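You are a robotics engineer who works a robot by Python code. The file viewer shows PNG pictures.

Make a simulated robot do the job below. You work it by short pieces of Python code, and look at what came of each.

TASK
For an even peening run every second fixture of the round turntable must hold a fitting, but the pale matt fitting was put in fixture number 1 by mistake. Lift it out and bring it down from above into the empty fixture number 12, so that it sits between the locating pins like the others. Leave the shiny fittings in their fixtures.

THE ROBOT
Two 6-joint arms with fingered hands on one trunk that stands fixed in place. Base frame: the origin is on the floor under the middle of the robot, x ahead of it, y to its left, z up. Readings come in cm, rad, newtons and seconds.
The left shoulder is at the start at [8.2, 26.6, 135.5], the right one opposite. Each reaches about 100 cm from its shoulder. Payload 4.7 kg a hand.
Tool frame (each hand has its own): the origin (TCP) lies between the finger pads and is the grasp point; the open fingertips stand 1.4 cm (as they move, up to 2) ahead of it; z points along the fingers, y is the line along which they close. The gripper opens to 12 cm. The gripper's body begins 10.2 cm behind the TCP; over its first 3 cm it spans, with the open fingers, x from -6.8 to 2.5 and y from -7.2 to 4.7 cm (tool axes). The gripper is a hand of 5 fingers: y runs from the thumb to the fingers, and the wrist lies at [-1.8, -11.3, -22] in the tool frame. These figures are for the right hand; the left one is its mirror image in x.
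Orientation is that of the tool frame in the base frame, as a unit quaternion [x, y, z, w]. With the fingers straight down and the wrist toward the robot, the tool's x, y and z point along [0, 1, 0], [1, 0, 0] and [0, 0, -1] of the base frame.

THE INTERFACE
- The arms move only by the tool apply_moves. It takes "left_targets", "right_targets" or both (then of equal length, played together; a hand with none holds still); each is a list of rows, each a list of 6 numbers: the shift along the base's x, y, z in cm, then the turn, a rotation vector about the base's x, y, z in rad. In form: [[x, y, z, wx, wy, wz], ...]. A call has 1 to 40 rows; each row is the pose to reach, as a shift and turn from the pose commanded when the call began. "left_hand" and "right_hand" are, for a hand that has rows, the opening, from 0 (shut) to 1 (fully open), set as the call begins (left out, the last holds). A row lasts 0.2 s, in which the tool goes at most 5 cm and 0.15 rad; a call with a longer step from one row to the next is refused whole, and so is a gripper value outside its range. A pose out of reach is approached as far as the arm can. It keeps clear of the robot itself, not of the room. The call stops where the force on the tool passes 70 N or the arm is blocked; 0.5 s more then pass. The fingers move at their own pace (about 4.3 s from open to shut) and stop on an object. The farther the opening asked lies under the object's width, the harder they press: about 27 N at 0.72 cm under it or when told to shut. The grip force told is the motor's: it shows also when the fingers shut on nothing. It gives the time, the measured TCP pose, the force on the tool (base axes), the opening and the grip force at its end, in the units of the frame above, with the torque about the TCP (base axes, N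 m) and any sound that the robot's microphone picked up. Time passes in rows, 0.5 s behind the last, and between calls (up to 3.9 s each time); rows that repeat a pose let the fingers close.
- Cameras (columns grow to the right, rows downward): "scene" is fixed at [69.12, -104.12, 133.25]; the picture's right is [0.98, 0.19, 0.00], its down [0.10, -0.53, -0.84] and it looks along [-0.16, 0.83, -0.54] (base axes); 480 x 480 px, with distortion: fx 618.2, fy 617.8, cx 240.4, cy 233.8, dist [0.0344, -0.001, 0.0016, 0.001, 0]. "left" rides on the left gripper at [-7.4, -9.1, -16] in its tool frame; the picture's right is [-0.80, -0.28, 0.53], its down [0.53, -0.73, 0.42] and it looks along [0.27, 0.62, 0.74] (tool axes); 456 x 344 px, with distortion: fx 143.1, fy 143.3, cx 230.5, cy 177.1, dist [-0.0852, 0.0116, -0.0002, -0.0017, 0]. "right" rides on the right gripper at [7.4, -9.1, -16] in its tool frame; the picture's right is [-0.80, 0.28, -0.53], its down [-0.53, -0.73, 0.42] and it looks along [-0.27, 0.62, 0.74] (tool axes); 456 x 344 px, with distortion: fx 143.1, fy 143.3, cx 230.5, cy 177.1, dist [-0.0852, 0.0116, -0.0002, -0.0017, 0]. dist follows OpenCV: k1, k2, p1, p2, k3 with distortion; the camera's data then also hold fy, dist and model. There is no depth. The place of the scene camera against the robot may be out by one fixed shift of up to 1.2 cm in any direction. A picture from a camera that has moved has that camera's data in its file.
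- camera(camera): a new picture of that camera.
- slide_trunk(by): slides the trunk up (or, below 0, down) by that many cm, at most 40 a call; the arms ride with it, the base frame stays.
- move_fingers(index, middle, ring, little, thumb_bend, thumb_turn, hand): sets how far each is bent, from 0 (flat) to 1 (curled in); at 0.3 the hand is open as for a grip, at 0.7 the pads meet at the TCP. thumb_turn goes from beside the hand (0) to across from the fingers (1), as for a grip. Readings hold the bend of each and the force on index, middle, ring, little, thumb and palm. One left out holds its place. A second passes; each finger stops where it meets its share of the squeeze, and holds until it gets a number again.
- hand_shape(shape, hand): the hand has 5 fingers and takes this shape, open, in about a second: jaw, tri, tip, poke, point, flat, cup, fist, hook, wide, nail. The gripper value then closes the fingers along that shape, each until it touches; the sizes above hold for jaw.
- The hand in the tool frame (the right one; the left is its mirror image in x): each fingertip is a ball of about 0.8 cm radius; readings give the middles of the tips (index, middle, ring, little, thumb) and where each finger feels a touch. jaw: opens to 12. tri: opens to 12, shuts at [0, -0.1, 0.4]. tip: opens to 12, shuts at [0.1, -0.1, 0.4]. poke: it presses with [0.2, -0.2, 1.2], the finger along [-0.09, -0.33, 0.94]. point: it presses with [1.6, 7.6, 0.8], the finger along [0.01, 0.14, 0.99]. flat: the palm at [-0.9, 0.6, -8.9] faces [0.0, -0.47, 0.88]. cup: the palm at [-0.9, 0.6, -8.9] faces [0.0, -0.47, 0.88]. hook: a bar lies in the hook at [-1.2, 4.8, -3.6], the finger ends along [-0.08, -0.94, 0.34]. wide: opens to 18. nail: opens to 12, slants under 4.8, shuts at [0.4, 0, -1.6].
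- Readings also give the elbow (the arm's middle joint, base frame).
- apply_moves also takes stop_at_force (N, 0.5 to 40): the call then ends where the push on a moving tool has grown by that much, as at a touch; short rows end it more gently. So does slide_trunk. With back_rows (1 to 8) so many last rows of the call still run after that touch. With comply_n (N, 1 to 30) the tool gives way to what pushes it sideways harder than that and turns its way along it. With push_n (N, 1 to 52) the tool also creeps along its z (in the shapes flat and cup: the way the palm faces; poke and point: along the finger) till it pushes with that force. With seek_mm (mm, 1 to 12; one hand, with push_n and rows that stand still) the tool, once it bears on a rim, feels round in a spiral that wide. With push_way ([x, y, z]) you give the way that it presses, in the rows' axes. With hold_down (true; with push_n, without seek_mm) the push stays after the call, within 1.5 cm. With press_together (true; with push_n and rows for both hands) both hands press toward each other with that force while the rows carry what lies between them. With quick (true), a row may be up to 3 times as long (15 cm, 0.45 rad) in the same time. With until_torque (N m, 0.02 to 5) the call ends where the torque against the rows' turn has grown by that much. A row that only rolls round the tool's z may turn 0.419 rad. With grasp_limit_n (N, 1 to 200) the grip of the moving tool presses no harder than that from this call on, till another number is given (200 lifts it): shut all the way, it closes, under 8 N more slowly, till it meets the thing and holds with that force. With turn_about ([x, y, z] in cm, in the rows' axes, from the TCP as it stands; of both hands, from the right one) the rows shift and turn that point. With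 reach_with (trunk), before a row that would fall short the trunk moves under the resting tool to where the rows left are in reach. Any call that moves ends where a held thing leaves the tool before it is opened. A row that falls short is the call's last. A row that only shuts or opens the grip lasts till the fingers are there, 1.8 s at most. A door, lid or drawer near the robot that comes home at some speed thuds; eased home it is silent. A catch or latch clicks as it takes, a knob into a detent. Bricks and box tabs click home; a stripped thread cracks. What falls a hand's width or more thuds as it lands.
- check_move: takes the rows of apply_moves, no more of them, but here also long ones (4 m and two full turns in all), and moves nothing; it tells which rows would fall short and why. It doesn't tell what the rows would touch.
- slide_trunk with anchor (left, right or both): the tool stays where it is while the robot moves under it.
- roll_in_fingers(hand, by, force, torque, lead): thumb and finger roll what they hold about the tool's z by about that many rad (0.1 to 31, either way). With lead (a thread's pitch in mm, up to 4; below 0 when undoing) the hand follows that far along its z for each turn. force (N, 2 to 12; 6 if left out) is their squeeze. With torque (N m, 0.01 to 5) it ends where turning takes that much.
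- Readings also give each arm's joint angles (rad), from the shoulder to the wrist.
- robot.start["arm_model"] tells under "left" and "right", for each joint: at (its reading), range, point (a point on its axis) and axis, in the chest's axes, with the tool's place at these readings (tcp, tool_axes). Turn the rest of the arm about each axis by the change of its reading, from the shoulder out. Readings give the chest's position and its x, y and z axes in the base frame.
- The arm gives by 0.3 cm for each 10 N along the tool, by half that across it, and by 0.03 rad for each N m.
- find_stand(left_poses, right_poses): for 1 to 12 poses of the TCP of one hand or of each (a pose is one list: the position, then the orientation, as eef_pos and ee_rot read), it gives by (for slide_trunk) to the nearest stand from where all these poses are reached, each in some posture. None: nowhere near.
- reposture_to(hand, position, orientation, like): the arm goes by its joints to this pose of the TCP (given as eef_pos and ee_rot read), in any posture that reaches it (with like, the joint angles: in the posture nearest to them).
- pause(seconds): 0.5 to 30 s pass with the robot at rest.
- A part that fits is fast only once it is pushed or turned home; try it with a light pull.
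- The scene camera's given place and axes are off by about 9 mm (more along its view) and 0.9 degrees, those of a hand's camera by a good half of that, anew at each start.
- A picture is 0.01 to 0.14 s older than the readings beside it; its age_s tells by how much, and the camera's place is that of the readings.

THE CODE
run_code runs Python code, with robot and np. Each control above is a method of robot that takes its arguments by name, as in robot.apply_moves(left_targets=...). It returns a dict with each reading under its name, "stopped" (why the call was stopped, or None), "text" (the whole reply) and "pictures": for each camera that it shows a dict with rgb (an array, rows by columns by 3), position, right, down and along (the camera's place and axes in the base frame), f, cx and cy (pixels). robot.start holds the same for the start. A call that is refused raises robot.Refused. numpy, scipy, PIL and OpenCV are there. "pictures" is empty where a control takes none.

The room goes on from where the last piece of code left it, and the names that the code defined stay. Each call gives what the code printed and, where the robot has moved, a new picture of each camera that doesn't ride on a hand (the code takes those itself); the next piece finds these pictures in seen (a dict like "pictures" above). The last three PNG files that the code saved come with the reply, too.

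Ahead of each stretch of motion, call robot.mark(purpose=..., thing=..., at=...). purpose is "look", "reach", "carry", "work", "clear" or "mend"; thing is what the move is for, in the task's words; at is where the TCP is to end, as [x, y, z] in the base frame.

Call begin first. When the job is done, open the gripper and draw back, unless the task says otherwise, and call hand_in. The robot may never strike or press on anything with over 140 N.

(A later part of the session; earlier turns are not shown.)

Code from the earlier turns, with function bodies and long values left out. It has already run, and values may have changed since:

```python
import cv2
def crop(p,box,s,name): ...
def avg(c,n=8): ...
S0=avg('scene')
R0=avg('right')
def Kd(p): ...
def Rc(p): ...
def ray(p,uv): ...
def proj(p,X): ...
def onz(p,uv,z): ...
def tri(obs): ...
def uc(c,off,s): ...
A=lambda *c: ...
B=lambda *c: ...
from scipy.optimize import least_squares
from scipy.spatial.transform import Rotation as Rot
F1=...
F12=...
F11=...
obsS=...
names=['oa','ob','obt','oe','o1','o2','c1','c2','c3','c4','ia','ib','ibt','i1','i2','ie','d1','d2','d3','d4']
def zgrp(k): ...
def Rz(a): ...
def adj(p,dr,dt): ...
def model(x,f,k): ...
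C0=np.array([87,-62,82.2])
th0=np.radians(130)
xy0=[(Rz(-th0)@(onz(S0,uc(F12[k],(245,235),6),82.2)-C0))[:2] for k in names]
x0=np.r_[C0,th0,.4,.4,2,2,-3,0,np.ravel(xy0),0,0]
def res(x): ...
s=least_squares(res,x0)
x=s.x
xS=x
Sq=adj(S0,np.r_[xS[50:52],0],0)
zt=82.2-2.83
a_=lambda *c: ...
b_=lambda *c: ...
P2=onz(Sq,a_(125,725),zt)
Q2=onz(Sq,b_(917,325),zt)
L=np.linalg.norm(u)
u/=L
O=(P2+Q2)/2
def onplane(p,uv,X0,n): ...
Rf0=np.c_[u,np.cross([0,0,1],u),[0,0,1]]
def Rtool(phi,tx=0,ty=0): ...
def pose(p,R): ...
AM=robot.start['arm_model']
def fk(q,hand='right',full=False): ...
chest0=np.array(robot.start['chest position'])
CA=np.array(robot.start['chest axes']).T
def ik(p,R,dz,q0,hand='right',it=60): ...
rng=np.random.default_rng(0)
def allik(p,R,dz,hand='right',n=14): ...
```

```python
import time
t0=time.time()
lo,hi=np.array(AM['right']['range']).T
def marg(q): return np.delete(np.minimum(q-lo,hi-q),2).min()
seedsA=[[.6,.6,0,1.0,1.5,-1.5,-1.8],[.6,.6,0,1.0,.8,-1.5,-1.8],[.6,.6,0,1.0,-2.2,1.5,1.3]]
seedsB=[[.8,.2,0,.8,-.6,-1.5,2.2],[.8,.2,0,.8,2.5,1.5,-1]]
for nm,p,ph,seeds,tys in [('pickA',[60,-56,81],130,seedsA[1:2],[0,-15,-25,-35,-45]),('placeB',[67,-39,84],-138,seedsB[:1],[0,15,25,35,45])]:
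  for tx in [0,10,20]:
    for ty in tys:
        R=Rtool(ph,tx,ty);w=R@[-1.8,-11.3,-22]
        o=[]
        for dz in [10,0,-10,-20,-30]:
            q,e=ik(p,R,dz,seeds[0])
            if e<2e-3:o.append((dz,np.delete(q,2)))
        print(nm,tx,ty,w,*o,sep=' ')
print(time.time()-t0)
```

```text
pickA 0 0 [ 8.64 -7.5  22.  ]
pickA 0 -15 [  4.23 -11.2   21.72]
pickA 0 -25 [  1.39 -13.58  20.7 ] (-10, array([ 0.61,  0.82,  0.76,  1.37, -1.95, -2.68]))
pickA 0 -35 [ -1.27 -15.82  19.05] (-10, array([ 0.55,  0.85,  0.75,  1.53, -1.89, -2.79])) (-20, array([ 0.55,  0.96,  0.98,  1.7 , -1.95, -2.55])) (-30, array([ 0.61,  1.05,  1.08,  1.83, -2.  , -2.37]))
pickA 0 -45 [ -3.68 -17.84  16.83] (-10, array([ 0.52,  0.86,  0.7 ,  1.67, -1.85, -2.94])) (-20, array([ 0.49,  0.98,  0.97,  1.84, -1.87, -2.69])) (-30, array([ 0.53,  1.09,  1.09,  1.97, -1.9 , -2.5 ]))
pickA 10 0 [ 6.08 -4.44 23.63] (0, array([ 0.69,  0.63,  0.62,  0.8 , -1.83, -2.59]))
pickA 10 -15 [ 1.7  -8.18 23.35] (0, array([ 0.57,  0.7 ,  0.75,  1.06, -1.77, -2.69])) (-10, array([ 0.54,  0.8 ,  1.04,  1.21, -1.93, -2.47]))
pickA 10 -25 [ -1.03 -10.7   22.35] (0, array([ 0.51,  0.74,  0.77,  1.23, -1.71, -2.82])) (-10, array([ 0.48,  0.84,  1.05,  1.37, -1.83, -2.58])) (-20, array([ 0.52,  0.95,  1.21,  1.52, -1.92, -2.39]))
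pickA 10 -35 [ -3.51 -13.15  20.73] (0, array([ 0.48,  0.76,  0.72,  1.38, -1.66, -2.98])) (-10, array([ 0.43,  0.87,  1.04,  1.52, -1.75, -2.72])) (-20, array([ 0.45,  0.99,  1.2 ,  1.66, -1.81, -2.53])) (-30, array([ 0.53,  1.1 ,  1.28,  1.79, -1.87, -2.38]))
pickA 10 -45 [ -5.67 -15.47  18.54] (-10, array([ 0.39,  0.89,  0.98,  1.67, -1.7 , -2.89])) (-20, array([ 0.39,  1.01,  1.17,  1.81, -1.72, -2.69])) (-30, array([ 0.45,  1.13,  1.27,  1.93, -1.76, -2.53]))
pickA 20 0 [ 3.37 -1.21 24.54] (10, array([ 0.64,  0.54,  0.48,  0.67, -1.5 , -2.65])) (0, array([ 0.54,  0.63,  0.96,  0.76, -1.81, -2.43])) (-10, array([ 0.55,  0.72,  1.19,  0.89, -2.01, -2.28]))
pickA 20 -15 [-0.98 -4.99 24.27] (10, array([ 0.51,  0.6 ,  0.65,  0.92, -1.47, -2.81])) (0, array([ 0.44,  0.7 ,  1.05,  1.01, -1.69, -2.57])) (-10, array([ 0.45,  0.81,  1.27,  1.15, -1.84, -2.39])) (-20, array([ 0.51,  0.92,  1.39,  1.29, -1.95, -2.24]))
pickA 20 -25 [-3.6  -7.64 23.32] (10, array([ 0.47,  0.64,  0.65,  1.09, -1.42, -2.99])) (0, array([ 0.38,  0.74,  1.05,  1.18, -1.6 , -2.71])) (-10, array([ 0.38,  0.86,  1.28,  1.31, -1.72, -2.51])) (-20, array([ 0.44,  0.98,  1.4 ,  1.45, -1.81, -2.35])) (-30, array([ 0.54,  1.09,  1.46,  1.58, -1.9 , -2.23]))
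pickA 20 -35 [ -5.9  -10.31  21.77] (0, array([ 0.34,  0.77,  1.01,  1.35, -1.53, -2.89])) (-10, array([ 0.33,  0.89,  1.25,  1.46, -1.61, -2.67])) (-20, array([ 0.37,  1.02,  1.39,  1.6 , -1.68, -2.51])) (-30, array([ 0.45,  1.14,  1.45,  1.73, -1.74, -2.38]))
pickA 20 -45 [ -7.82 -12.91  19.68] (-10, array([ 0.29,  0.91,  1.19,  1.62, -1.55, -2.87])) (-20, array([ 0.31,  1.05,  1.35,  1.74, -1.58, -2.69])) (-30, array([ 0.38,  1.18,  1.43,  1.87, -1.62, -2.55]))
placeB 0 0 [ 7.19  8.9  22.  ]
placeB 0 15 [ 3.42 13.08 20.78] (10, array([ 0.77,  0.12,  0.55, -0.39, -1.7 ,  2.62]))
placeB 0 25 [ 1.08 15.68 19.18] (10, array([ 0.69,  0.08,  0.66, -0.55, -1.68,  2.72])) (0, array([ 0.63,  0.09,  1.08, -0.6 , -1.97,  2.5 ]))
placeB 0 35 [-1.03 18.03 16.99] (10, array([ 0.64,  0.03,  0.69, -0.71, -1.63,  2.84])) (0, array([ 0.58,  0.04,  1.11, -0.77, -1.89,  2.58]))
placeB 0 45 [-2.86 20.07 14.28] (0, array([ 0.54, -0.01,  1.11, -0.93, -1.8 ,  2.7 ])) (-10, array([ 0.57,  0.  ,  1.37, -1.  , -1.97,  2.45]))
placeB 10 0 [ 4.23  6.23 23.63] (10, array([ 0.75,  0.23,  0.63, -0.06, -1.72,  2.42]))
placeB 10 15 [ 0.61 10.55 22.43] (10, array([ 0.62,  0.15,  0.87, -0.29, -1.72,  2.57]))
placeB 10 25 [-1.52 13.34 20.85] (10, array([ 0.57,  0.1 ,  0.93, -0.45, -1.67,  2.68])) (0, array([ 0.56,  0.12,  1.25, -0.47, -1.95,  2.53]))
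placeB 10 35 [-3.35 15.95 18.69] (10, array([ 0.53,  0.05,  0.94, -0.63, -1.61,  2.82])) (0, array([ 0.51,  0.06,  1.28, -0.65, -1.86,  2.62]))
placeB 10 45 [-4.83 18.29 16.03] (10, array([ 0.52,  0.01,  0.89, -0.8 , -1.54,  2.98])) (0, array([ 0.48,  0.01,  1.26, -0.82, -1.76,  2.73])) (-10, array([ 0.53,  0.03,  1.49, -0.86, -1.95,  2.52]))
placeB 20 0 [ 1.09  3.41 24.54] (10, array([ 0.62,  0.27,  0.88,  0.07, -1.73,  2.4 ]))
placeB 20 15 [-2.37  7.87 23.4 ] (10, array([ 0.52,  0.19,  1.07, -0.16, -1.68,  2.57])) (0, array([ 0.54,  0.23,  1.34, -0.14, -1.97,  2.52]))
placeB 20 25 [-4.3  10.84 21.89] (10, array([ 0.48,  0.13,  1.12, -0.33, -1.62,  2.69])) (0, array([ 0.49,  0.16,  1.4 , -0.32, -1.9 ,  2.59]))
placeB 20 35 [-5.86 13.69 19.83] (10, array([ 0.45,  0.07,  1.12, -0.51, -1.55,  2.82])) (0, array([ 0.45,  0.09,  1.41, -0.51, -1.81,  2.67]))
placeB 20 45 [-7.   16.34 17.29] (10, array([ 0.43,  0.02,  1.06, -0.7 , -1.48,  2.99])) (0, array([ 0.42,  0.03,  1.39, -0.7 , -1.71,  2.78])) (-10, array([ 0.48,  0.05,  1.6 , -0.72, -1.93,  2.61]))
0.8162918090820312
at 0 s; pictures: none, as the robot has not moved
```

```python
def top(uv):
    n=Rf0@np.array([-0.083,0,1]);return (onplane(Sq,uv,O+Rf0@[8.46,0,4.16],n)-O)@Rf0
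def bot(uv,z=.53): return (onz(Sq,uv,zt+z)-O)@Rf0
for n,t,b in [('P4',(467,368),(475,637)),('P5',(503,415),(512,692)),('P6',(620,393),(622,662)),('P7',(662,445),(668,720)),('P8',(755,420),(760,682)),('P10',(893,472),(900,700))]:
    print(n,top(a_(*t)),bot(a_(*b)))
print('hole',top(a_(597,336)),'fin',top(a_(860,490)),'tab',bot(a_(880,788),0),bot(a_(880,788),.3))
for n,t in [('Q4',(742,312)),('Q5',(775,352)),('Q6',(703,392)),('Q7',(737,450)),('Q8',(668,475)),('Q9',(645,445))]: print(n,top(b_(*t)))
print('front bottom',[bot(x) for x in (a_(915,612),a_(1075,535),b_(50,895),b_(330,755),b_(600,635))])
for vv in [2.7]:
  print('front top',[(onplane(Sq,x,O+Rf0@[0,vv,0],Rf0[:,1])-O)@Rf0 for x in (a_(915,462),a_(1075,405),b_(10,775),b_(200,695),b_(400,600),b_(600,475))])
g=S0['rgb'].astype(float); g=np.clip((g-150)/105,0,1)**2*255
crop(g.astype(np.uint8),(155,335,320,430),7,'a.png')
```

```text
P4 [6.18 1.05 3.97] [6.24 1.05 0.53]
P5 [6.13 1.7  3.97] [6.21 1.79 0.53]
P6 [5.08 1.89 3.88] [5.19 1.96 0.53]
P7 [5.02 2.61 3.87] [5.12 2.76 0.53]
P8 [4.14 2.69 3.8 ] [4.19 2.77 0.53]
P10 [3.31 3.75 3.73] [3.17 3.57 0.53]
hole [4.96 1.18 3.87] fin [3.68 3.82 3.76] tab [3.59 3.96 0.  ] [3.7  4.18 0.3 ]
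Q4 [-6.05  1.49  2.96]
Q5 [-6.04  2.09  2.96]
Q6 [-5.1   2.27  3.03]
Q7 [-4.97  3.07  3.05]
Q8 [-4.19  3.08  3.11]
Q9 [-4.21  2.65  3.11]
front bottom [array([2.57, 2.73, 0.53]), array([0.83, 2.64, 0.53]), array([2.19, 2.71, 0.53]), array([-0.92,  2.5 ,  0.53]), array([-3.95,  2.44,  0.53])]
front top [array([2.54, 2.7 , 2.44]), array([0.88, 2.7 , 2.32]), array([2.59, 2.7 , 2.3 ]), array([0.61, 2.7 , 2.31]), array([-1.52,  2.7 ,  2.46]), array([-3.68,  2.7 ,  3.01])]
at 0 s; pictures: a.png
```

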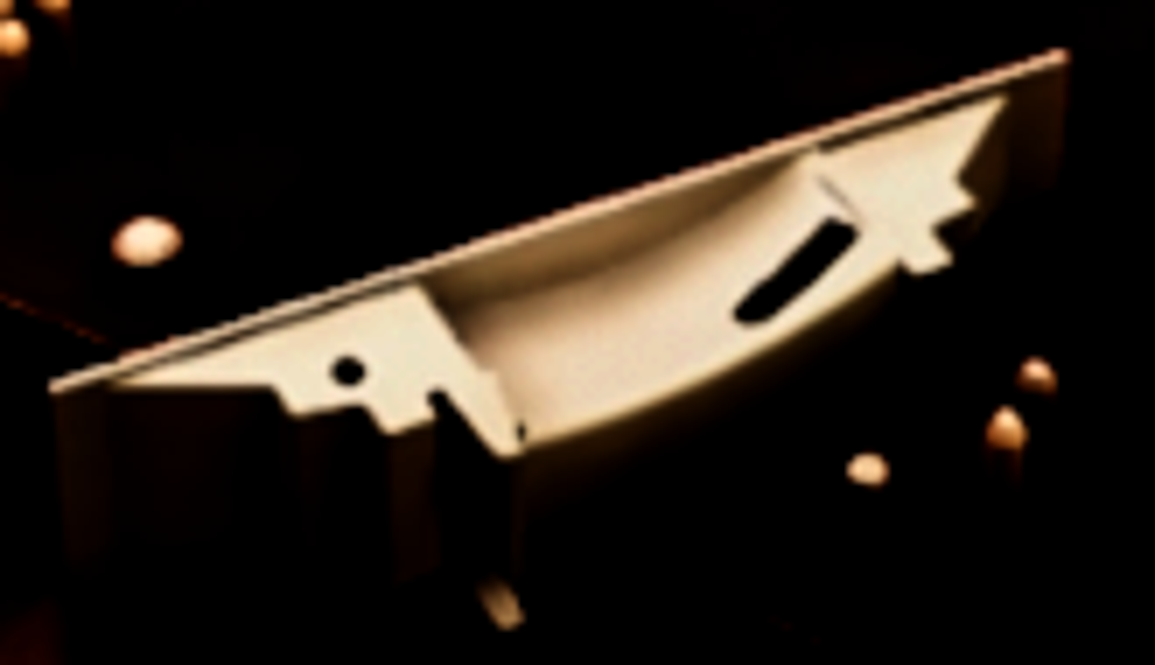

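```python
G=O+Rf0@[1.0,1.2,2.1];print(G)
for tx in [0,3,5]:
    for ty in [-22,-26,-30,-34]:
        R=Rtool(129.7,tx,ty);o=[]
        for dz in range(0,-27,-3):
            q,e=ik(G,R,dz,seedsA[1],it=150)
            if e<1e-3:o.append(f'{dz}:({q[3]:.2f},{q[5]:.2f},{q[6]:.2f})')
        print(tx,ty,*o)
        print('    ',robot.find_stand(right_poses=[pose(G,R),pose(G+[0,0,7],R),pose([67,-39,84],Rtool(42.7,tx,ty))])['text'])
print(allik([67,-39,84],Rtool(42.7,3,-28),-10))
```

```text
[ 59.6  -55.81  81.47]
0 -22 -3:(0.53,-1.87,-2.83) -6:(0.67,-1.92,-2.73) -9:(0.77,-1.96,-2.64) -12:(0.86,-1.99,-2.56)
     by: None
0 -26 -3:(0.53,-1.85,-2.87) -6:(0.68,-1.90,-2.77) -9:(0.78,-1.93,-2.68) -12:(0.86,-1.96,-2.60) -15:(0.93,-1.99,-2.53)
     by: None
0 -30 -3:(0.53,-1.84,-2.92) -6:(0.68,-1.88,-2.81) -9:(0.78,-1.90,-2.72) -12:(0.87,-1.93,-2.64) -15:(0.93,-1.95,-2.57) -18:(0.99,-1.97,-2.51) -21:(1.03,-1.99,-2.45)
     by: None
0 -34 -3:(0.51,-1.83,-2.98) -6:(0.67,-1.86,-2.86) -9:(0.78,-1.88,-2.77) -12:(0.86,-1.90,-2.69) -15:(0.93,-1.92,-2.62) -18:(0.99,-1.93,-2.55) -21:(1.03,-1.95,-2.49) -24:(1.07,-1.97,-2.44)
     by: -20.0
3 -22 0:(0.52,-1.79,-2.87) -3:(0.68,-1.85,-2.76) -6:(0.79,-1.89,-2.68) -9:(0.88,-1.93,-2.60) -12:(0.95,-1.96,-2.53) -15:(1.00,-1.99,-2.47)
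     by: None
3 -26 0:(0.52,-1.78,-2.92) -3:(0.68,-1.83,-2.81) -6:(0.79,-1.86,-2.72) -9:(0.88,-1.90,-2.64) -12:(0.95,-1.92,-2.57) -15:(1.01,-1.95,-2.51) -18:(1.06,-1.97,-2.45) -21:(1.09,-2.00,-2.39)
     by: None
3 -30 0:(0.51,-1.76,-2.98) -3:(0.67,-1.81,-2.86) -6:(0.79,-1.84,-2.77) -9:(0.88,-1.87,-2.69) -12:(0.95,-1.89,-2.62) -15:(1.01,-1.91,-2.55) -18:(1.06,-1.93,-2.49) -21:(1.10,-1.95,-2.44) -24:(1.13,-1.97,-2.39)
     by: -20.0
3 -34 -3:(0.66,-1.79,-2.92) -6:(0.78,-1.82,-2.82) -9:(0.87,-1.84,-2.74) -12:(0.95,-1.86,-2.67) -15:(1.01,-1.88,-2.60) -18:(1.06,-1.89,-2.54) -21:(1.10,-1.91,-2.49) -24:(1.13,-1.93,-2.43)
     by: -30.0
5 -22 0:(0.63,-1.78,-2.82) -3:(0.76,-1.83,-2.73) -6:(0.86,-1.87,-2.65) -9:(0.94,-1.90,-2.58) -12:(1.00,-1.94,-2.51) -15:(1.05,-1.97,-2.45) -18:(1.10,-1.99,-2.40)
     by: -10.0
5 -26 0:(0.63,-1.76,-2.87) -3:(0.76,-1.80,-2.78) -6:(0.86,-1.84,-2.70) -9:(0.94,-1.87,-2.62) -12:(1.00,-1.90,-2.56) -15:(1.06,-1.92,-2.49) -18:(1.10,-1.95,-2.44) -21:(1.14,-1.97,-2.38) -24:(1.17,-1.99,-2.33)
     by: -20.0
5 -30 0:(0.61,-1.74,-2.93) -3:(0.75,-1.78,-2.83) -6:(0.85,-1.81,-2.75) -9:(0.94,-1.84,-2.67) -12:(1.00,-1.86,-2.60) -15:(1.06,-1.89,-2.54) -18:(1.11,-1.91,-2.48) -21:(1.14,-1.93,-2.43) -24:(1.17,-1.95,-2.38)
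     by: -20.0
5 -34 0:(0.59,-1.73,-3.00) -3:(0.74,-1.76,-2.89) -6:(0.84,-1.79,-2.80) -9:(0.93,-1.81,-2.73) -12:(1.00,-1.83,-2.66) -15:(1.06,-1.85,-2.59) -18:(1.10,-1.87,-2.54) -21:(1.14,-1.88,-2.48) -24:(1.17,-1.90,-2.43)
     by: -30.0
[array([ 0.33,  0.47,  0.  ,  1.83,  0.49, -1.37, -0.69]), array([ 0.33,  0.47,  0.  ,  1.83, -2.66,  1.37,  2.45])]
at 0 s; pictures: scene
```

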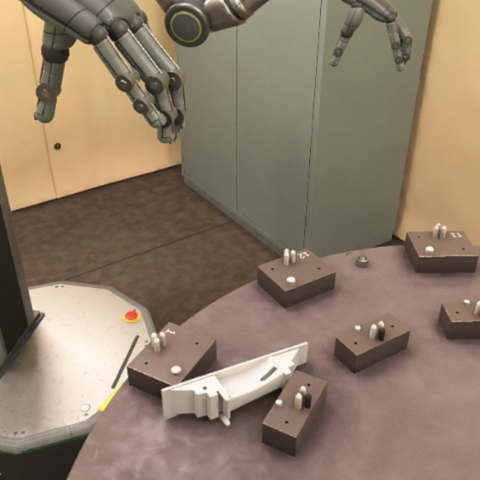

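```python
cur_p=np.array(robot.start['right_eef_pos']);cur_R=Rot.from_quat(robot.start['right_ee_rot']).as_matrix()
def rows_to(wps,p0=None,R0=None,vp=2.0,vr=0.11,ease=True,nmin=2):
    p0=cur_p if p0 is None else p0;R0=cur_R if R0 is None else R0
    pts=[(np.array(p0),R0)]+[(np.array(p,float),R) for p,R in wps]
    d=[max(np.linalg.norm(b[0]-a[0])/vp,Rot.from_matrix(b[1]@a[1].T).magnitude()/vr,1e-6) for a,b in zip(pts,pts[1:])]
    cum=np.r_[0,np.cumsum(d)];n=max(nmin,int(np.ceil(cum[-1]))+(1 if ease else 0))
    w=np.ones(n)
    if ease and n>2:w[0]=w[-1]=.5
    ss=np.cumsum(w)/w.sum()*cum[-1];rows=[]
    for s_ in ss:
        i=min(np.searchsorted(cum,s_-1e-9)-1,len(d)-1);i=max(i,0);f=(s_-cum[i])/d[i];a,b=pts[i],pts[i+1]
        p=a[0]+f*(b[0]-a[0]);R=Rot.from_rotvec(f*Rot.from_matrix(b[1]@a[1].T).as_rotvec()).as_matrix()@a[1]
        rows.append([float(v) for v in np.r_[p-p0,Rot.from_matrix(R@R0.T).as_rotvec()]])
    return rows
up=np.array([0,0,7.])
W=[([53,-51,97],Rtool(45,2,-10)),([57.5,-54,92],Rtool(92,4,-19)),([59.6,-55.8,88],Rtool(129.7,5,-24)),(G,Rtool(129.7,5,-24))]
rows=rows_to([(np.array(p)+up,R) for p,R in W])
q=np.array(AM['right']['at'])
for r in rows:
    q,e=ik(cur_p+r[:3],Rot.from_rotvec(r[3:]).as_matrix()@cur_R,0,q,it=200);print(np.array(r),q,round(e,4),fk(q,full=True)[2][3]+chest0-up)
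print(robot.check_move(right_targets=rows)['text'])
```

```text
[ 0.46 -0.08 -0.47 -0.01 -0.    0.05] [-0.19  1.69  0.    2.28  1.06 -0.86  0.83] 0.0 [  8.24 -69.19 133.07]
[ 1.38 -0.23 -1.42 -0.04 -0.01  0.16] [-0.13  1.58  0.    2.24  1.12 -0.92  0.61] 0.0001 [  8.3  -69.46 128.6 ]
[ 2.31 -0.38 -2.37 -0.06 -0.01  0.26] [-0.08  1.5   0.    2.19  1.17 -0.96  0.41] 0.0 [  8.71 -69.33 125.06]
[ 3.23 -0.53 -3.31 -0.08 -0.02  0.36] [-0.04  1.43  0.    2.15  1.21 -1.    0.22] 0.0 [  9.34 -68.97 122.05]
[ 4.15 -0.68 -4.26 -0.11 -0.02  0.47] [-0.    1.36  0.    2.1   1.26 -1.04  0.04] 0.0 [ 10.14 -68.45 119.41]
[ 5.07 -0.83 -5.2  -0.13 -0.03  0.57] [ 0.03  1.3   0.    2.05  1.29 -1.08 -0.14] 0.0 [ 11.08 -67.81 117.07]
[ 5.99 -0.99 -6.15 -0.16 -0.03  0.68] [ 0.07  1.25  0.    2.    1.33 -1.13 -0.31] 0.0 [ 12.14 -67.07 114.98]
[ 6.92 -1.14 -7.1  -0.18 -0.04  0.78] [ 0.11  1.19  0.    1.94  1.36 -1.18 -0.47] 0.0 [ 13.3  -66.26 113.13]
[ 7.49 -1.52 -7.74 -0.2  -0.06  0.89] [ 0.12  1.17  0.    1.89  1.41 -1.19 -0.63] 0.0 [ 13.78 -65.9  112.4 ]
[ 8.06 -1.9  -8.37 -0.21 -0.08  0.99] [ 0.14  1.15  0.    1.84  1.46 -1.21 -0.79] 0.0 [ 14.38 -65.49 111.67]
[ 8.64 -2.28 -9.01 -0.23 -0.1   1.09] [ 0.16  1.13  0.    1.79  1.5  -1.25 -0.95] 0.0 [ 15.12 -65.03 110.94]
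[ 9.21 -2.66 -9.64 -0.25 -0.13  1.2 ] [ 0.18  1.1   0.    1.73  1.54 -1.29 -1.1 ] 0.0 [ 15.98 -64.52 110.23]
[  9.78  -3.04 -10.28  -0.26  -0.15   1.3 ] [ 0.21  1.08  0.    1.67  1.56 -1.34 -1.24] 0.0 [ 16.96 -63.97 109.57]
[ 10.35  -3.42 -10.91  -0.28  -0.17   1.4 ] [ 0.24  1.06  0.    1.61  1.58 -1.4  -1.39] 0.0 [ 18.04 -63.37 108.97]
[ 10.92  -3.8  -11.55  -0.3   -0.19   1.51] [ 0.27  1.03  0.    1.55  1.59 -1.46 -1.52] 0.0 [ 19.21 -62.73 108.44]
[ 11.47  -4.17 -12.18  -0.31  -0.22   1.61] [ 0.3   1.01  0.    1.49  1.59 -1.52 -1.66] 0.0 [ 20.44 -62.07 108.  ]
[ 11.8   -4.46 -12.82  -0.32  -0.25   1.71] [ 0.33  0.99  0.    1.42  1.6  -1.59 -1.79] 0.0 [ 21.61 -61.45 107.69]
[ 12.14  -4.75 -13.46  -0.32  -0.29   1.81] [ 0.37  0.97  0.    1.35  1.59 -1.66 -1.93] 0.0 [ 22.9  -60.77 107.45]
[ 12.47  -5.04 -14.1   -0.32  -0.32   1.92] [ 0.4   0.94  0.    1.28  1.58 -1.73 -2.06] 0.0 [ 24.28 -60.04 107.3 ]
[ 12.81  -5.32 -14.74  -0.32  -0.35   2.02] [ 0.44  0.92  0.    1.2   1.55 -1.8  -2.2 ] 0.0 [ 25.74 -59.26 107.25]
[ 13.15  -5.61 -15.38  -0.32  -0.39   2.12] [ 0.48  0.9   0.    1.13  1.51 -1.86 -2.34] 0.0 [ 27.26 -58.44 107.33]
[ 13.48  -5.9  -16.02  -0.32  -0.43   2.22] [ 0.52  0.88  0.    1.04  1.45 -1.92 -2.48] 0.0001 [ 28.85 -57.58 107.53]
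[ 13.53  -5.94 -17.77  -0.32  -0.43   2.24] [ 0.53  0.86  0.    1.    1.42 -1.92 -2.54] 0.0 [ 29.19 -56.97 106.99]
[ 13.53  -5.94 -19.72  -0.32  -0.43   2.24] [ 0.53  0.84  0.    0.96  1.39 -1.9  -2.58] 0.0 [ 29.38 -56.38 106.36]
[ 13.53  -5.95 -21.67  -0.32  -0.43   2.24] [ 0.53  0.82  0.    0.91  1.36 -1.88 -2.62] 0.0 [ 29.66 -55.76 105.81]
[ 13.53  -5.95 -22.64  -0.32  -0.43   2.24] [ 0.53  0.81  0.    0.89  1.34 -1.87 -2.65] 0.0 [ 29.84 -55.43 105.57]
every row is in reach
right fingertips at the last pose, as now bent (base frame): [[54.6, -50.9, 87.4], [56.0, -49.7, 88.1], [57.1, -48.5, 89.4], [57.7, -48.0, 92.1], [63.7, -61.0, 89.0]]
at 0 s; pictures: scene
```

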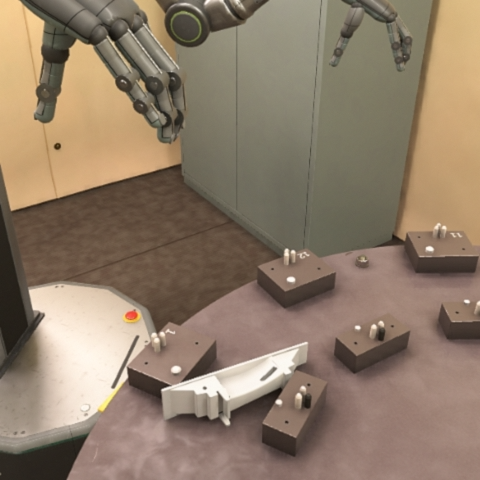

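```python
VIEWS=[dict(S=S0,R=R0,p=cur_p.copy(),Rt=cur_R.copy(),tips=np.array(robot.start['right_fingertips']))]
def show(r):
    global last;last=r
    print('stopped',r['stopped'],'t',r['time_s'])
    for k in ['eef_pos','ee_rot','force','torque','grip_width','grasp_force','bend','finger forces','fingertips','joint angles']:print(' ',k,r['right_'+k])
    print('  chest',r['chest position'],[ (k,r[k]) for k in r if 'touch' in k])
def snap(n=8):
    v=dict(S=avg('scene',n),R=avg('right',n),p=np.array(last['right_eef_pos']),Rt=Rot.from_quat(last['right_ee_rot']).as_matrix(),tips=np.array(last['right_fingertips']));VIEWS.append(v);print('view',len(VIEWS)-1);return v
def go(wps,vp=2.0,vr=.11,**kw):
    global cur_p,cur_R
    rows=rows_to(wps,vp=vp,vr=vr);r=robot.apply_moves(right_targets=rows,**kw);show(r)
    if r['stopped']:
        cur_p=np.array(r['right_eef_pos']);cur_R=Rot.from_quat(r['right_ee_rot']).as_matrix()
    else: cur_p=np.array(wps[-1][0],float);cur_R=wps[-1][1]
    return r
robot.mark(purpose='reach',thing='pale matt fitting',at=[float(v) for v in G])
r=robot.slide_trunk(by=-7);show(r);cur_p=cur_p-up
snap()
r=robot.hand_shape(shape='tri',hand='right');show(r)
go([W[0]],right_hand=0.5)
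v=snap();crop(v['R'],(0,0,456,344),2,'a.png');crop(v['S'],(0,0,480,480),2,'b.png')
```

```text
stopped None t 1.5
  eef_pos [46.11, -49.7, 104.01]
  ee_rot [0.706, 0.708, 0.0, -0.002]
  force [0.5, 0.3, 0.5]
  torque [-0.03, 0.01, -0.02]
  grip_width 12.01
  grasp_force 0.1
  bend [0.3, 0.3, 0.3, 0.3, 0.3, 0.97]
  finger forces [0.0, 0.0, 0.0, 0.0, 0.1, 0.1]
  fingertips [[0.7, 6.79, 0.43], [-1.23, 6.82, 0.46], [-3.28, 6.78, 0.04], [-5.09, 6.72, -2.24], [-0.09, -6.93, 0.24]]
  joint angles [-0.346, 1.909, 0.0, 2.307, 0.944, -0.67, 1.117]
  chest [0.33, -0.19, 128.15] []
view 1
stopped None t 2.4
  eef_pos [46.05, -49.91, 104.03]
  ee_rot [0.706, 0.708, -0.002, -0.001]
  force [-0.2, -0.2, 0.5]
  torque [0.03, 0.01, -0.02]
  grip_width 11.85
  grasp_force 0.0
  bend [0.31, 0.3, 0.92, 0.93, 0.31, 0.97]
  finger forces [0.0, 0.1, 0.1, 0.0, 0.0, 0.1]
  fingertips [[1.04, 6.75, 0.36], [-0.96, 6.77, 0.54], [-2.98, -0.88, -6.0], [-4.25, -1.08, -6.66], [0.01, -7.0, 0.14]]
  joint angles [-0.347, 1.913, 0.0, 2.307, 0.946, -0.67, 1.121]
  chest [0.32, -0.22, 128.15] []
stopped None t 5.4
  eef_pos [52.66, -51.08, 97.22]
  ee_rot [0.38, 0.921, -0.05, 0.073]
  force [-0.7, 0.2, -0.8]
  torque [-0.02, -0.03, 0.0]
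  grip_width 6.01
  grasp_force 0.1
  bend [0.5, 0.5, 0.95, 0.96, 0.5, 1.0]
  finger forces [0.0, 0.0, 0.1, 0.0, 0.0, 0.0]
  fingertips [[0.95, 3.81, 0.49], [-0.99, 3.85, 0.57], [-3.0, -0.83, -6.63], [-4.35, -1.01, -7.31], [-0.04, -4.03, 0.35]]
  joint angles [0.086, 1.216, 0.0, 1.969, 1.363, -1.155, -0.452]
  chest [0.4, -0.2, 128.27] []
view 2
at 5 s; pictures: scene, a.png, b.png
```

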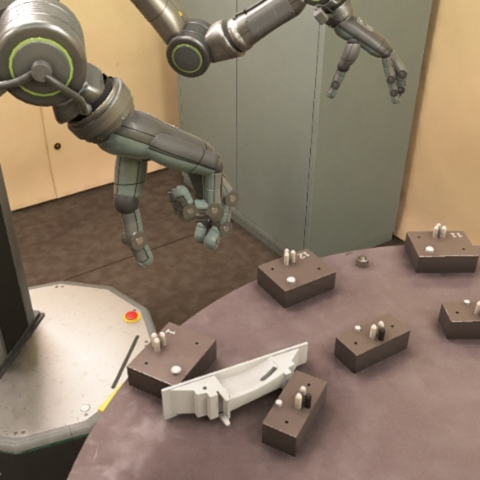

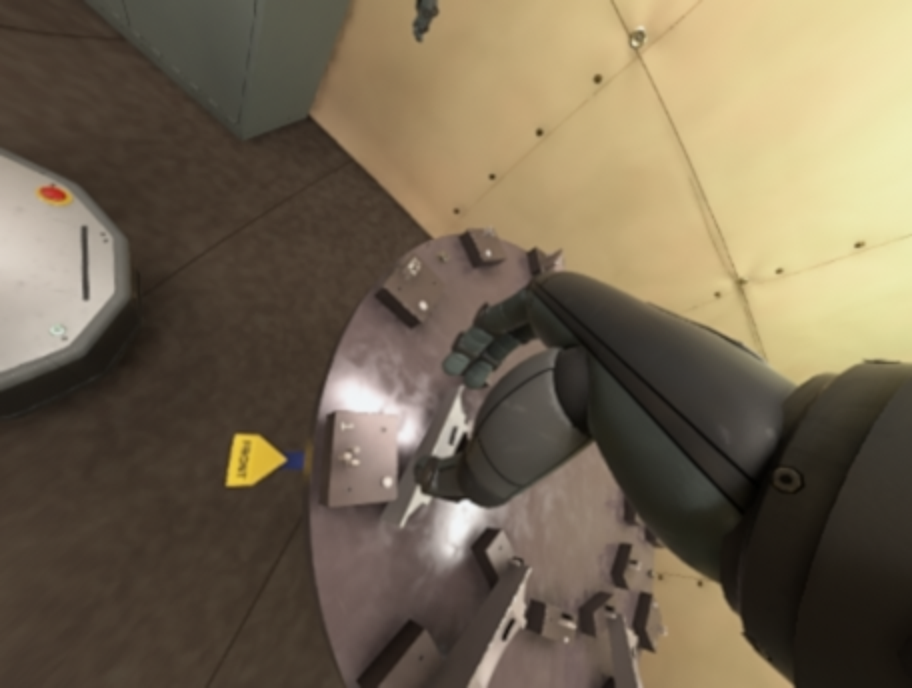

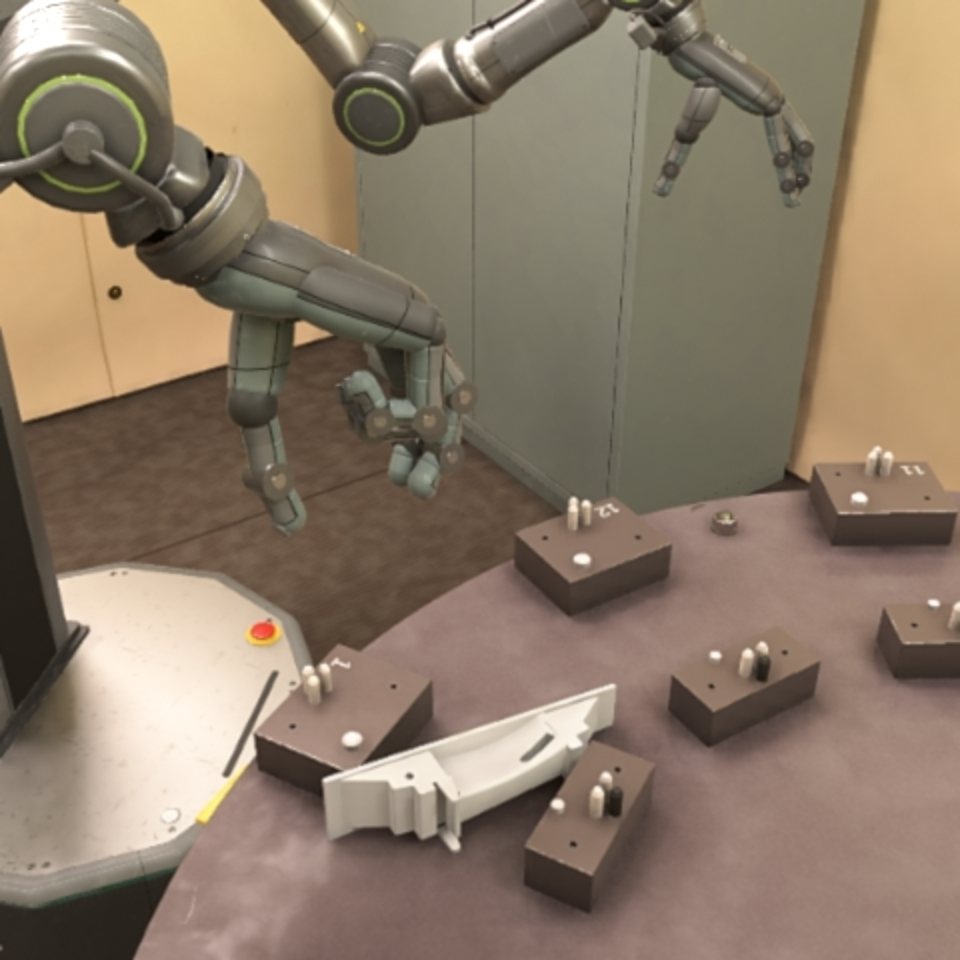

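```python
crop(VIEWS[2]['R'],(150,180,250,280),10,'a.png')
crop(VIEWS[2]['R'],(175,100,285,180),10,'b.png')
crop(VIEWS[1]['R'],(125,60,245,245),6,'c.png')
```

```text
at 5 s; pictures: a.png, b.png, c.png
```

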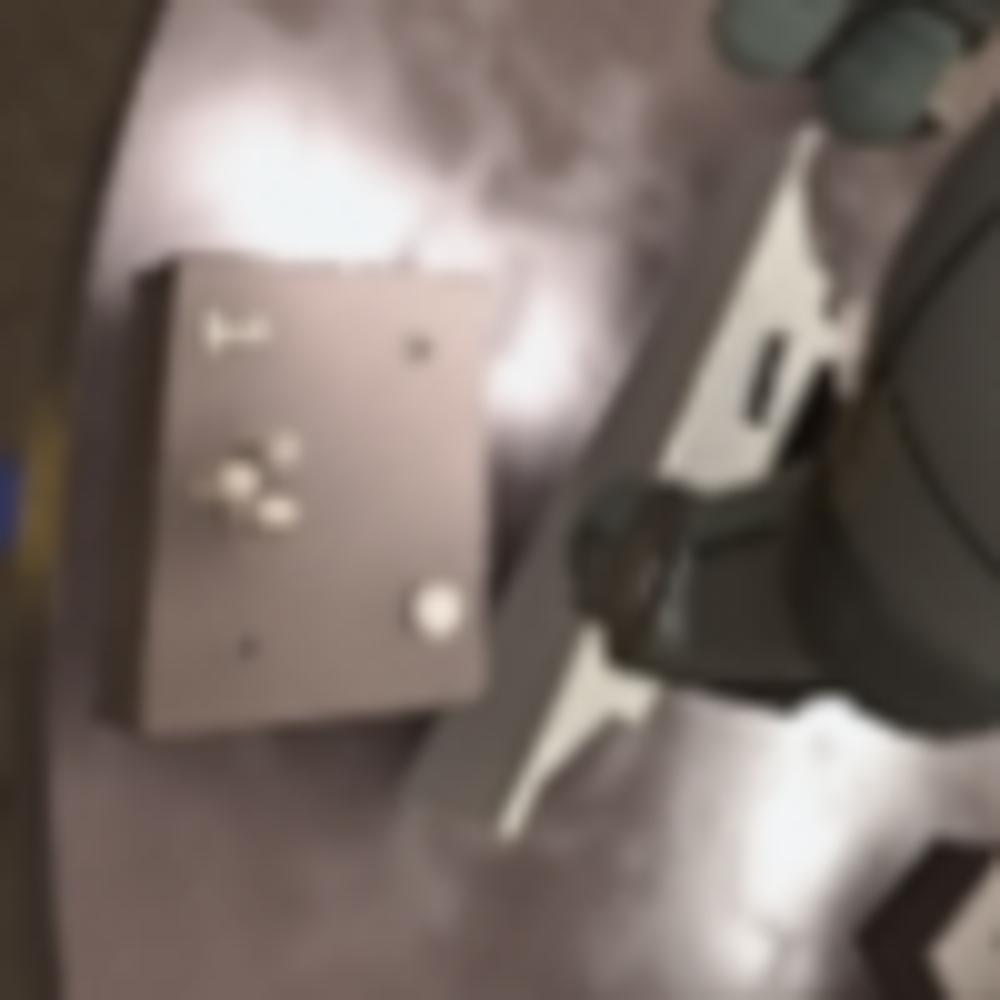

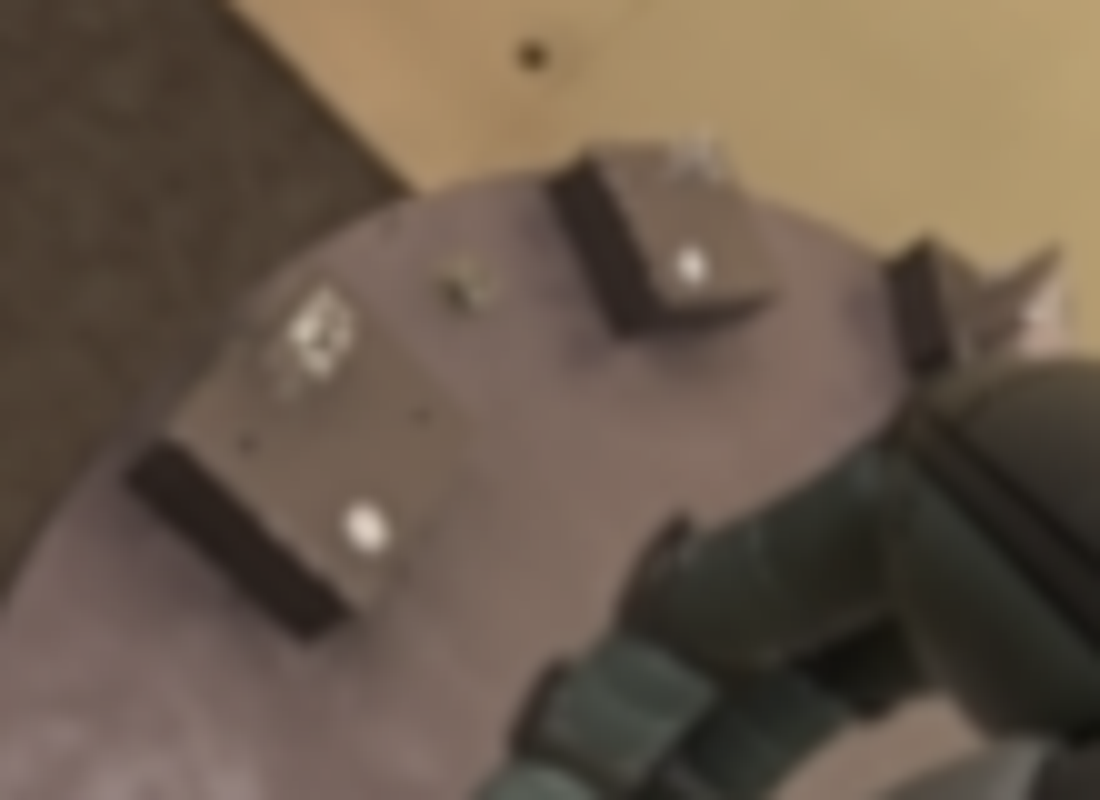

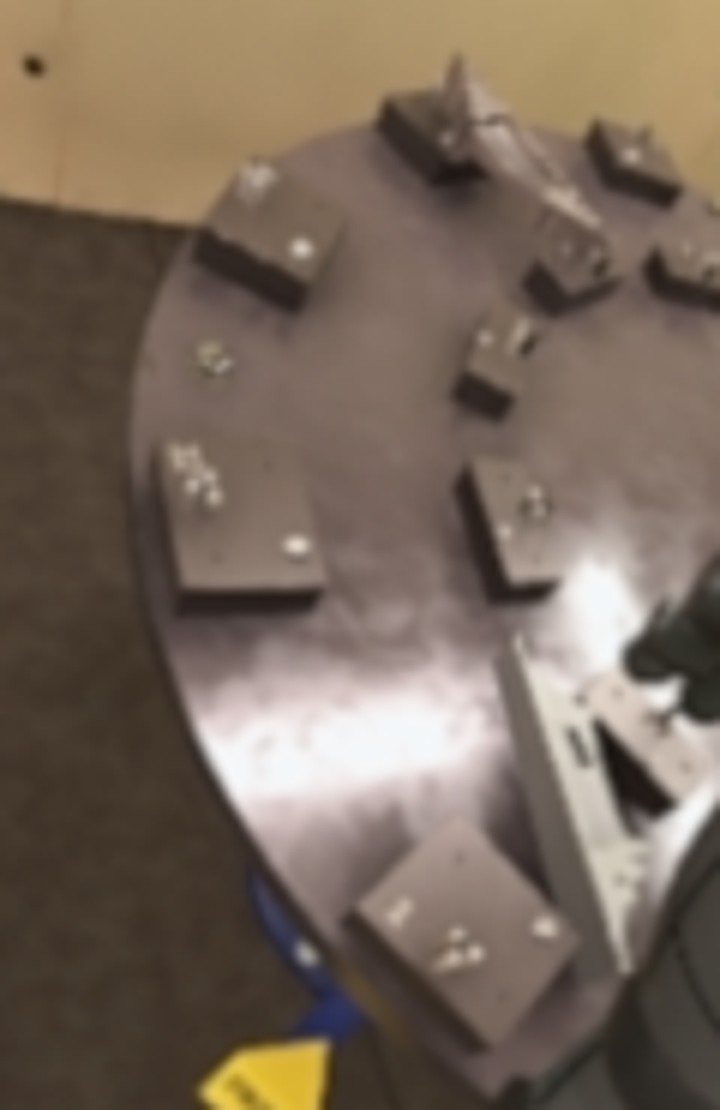

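```python
go([W[1]])
v=snap();crop(v['R'],(0,0,456,344),2,'a.png');crop(v['S'],(0,0,480,480),2,'b.png');crop(v['R'],(130,120,290,300),6,'c.png')
```

```text
stopped None t 7.7
  eef_pos [57.12, -53.96, 92.29]
  ee_rot [-0.021, 0.985, -0.029, 0.166]
  force [0.7, 0.0, 0.4]
  torque [0.0, 0.0, -0.01]
  grip_width 6.01
  grasp_force 0.1
  bend [0.5, 0.5, 0.95, 0.96, 0.5, 1.0]
  finger forces [0.0, 0.0, 0.0, 0.1, 0.1, 0.2]
  fingertips [[0.95, 3.81, 0.49], [-0.99, 3.85, 0.57], [-3.0, -0.83, -6.63], [-4.35, -1.01, -7.31], [-0.04, -4.03, 0.35]]
  joint angles [0.276, 1.03, 0.0, 1.531, 1.613, -1.497, -1.627]
  chest [0.48, -0.14, 128.34] []
view 3
at 8 s; pictures: scene, a.png, b.png, c.png
```

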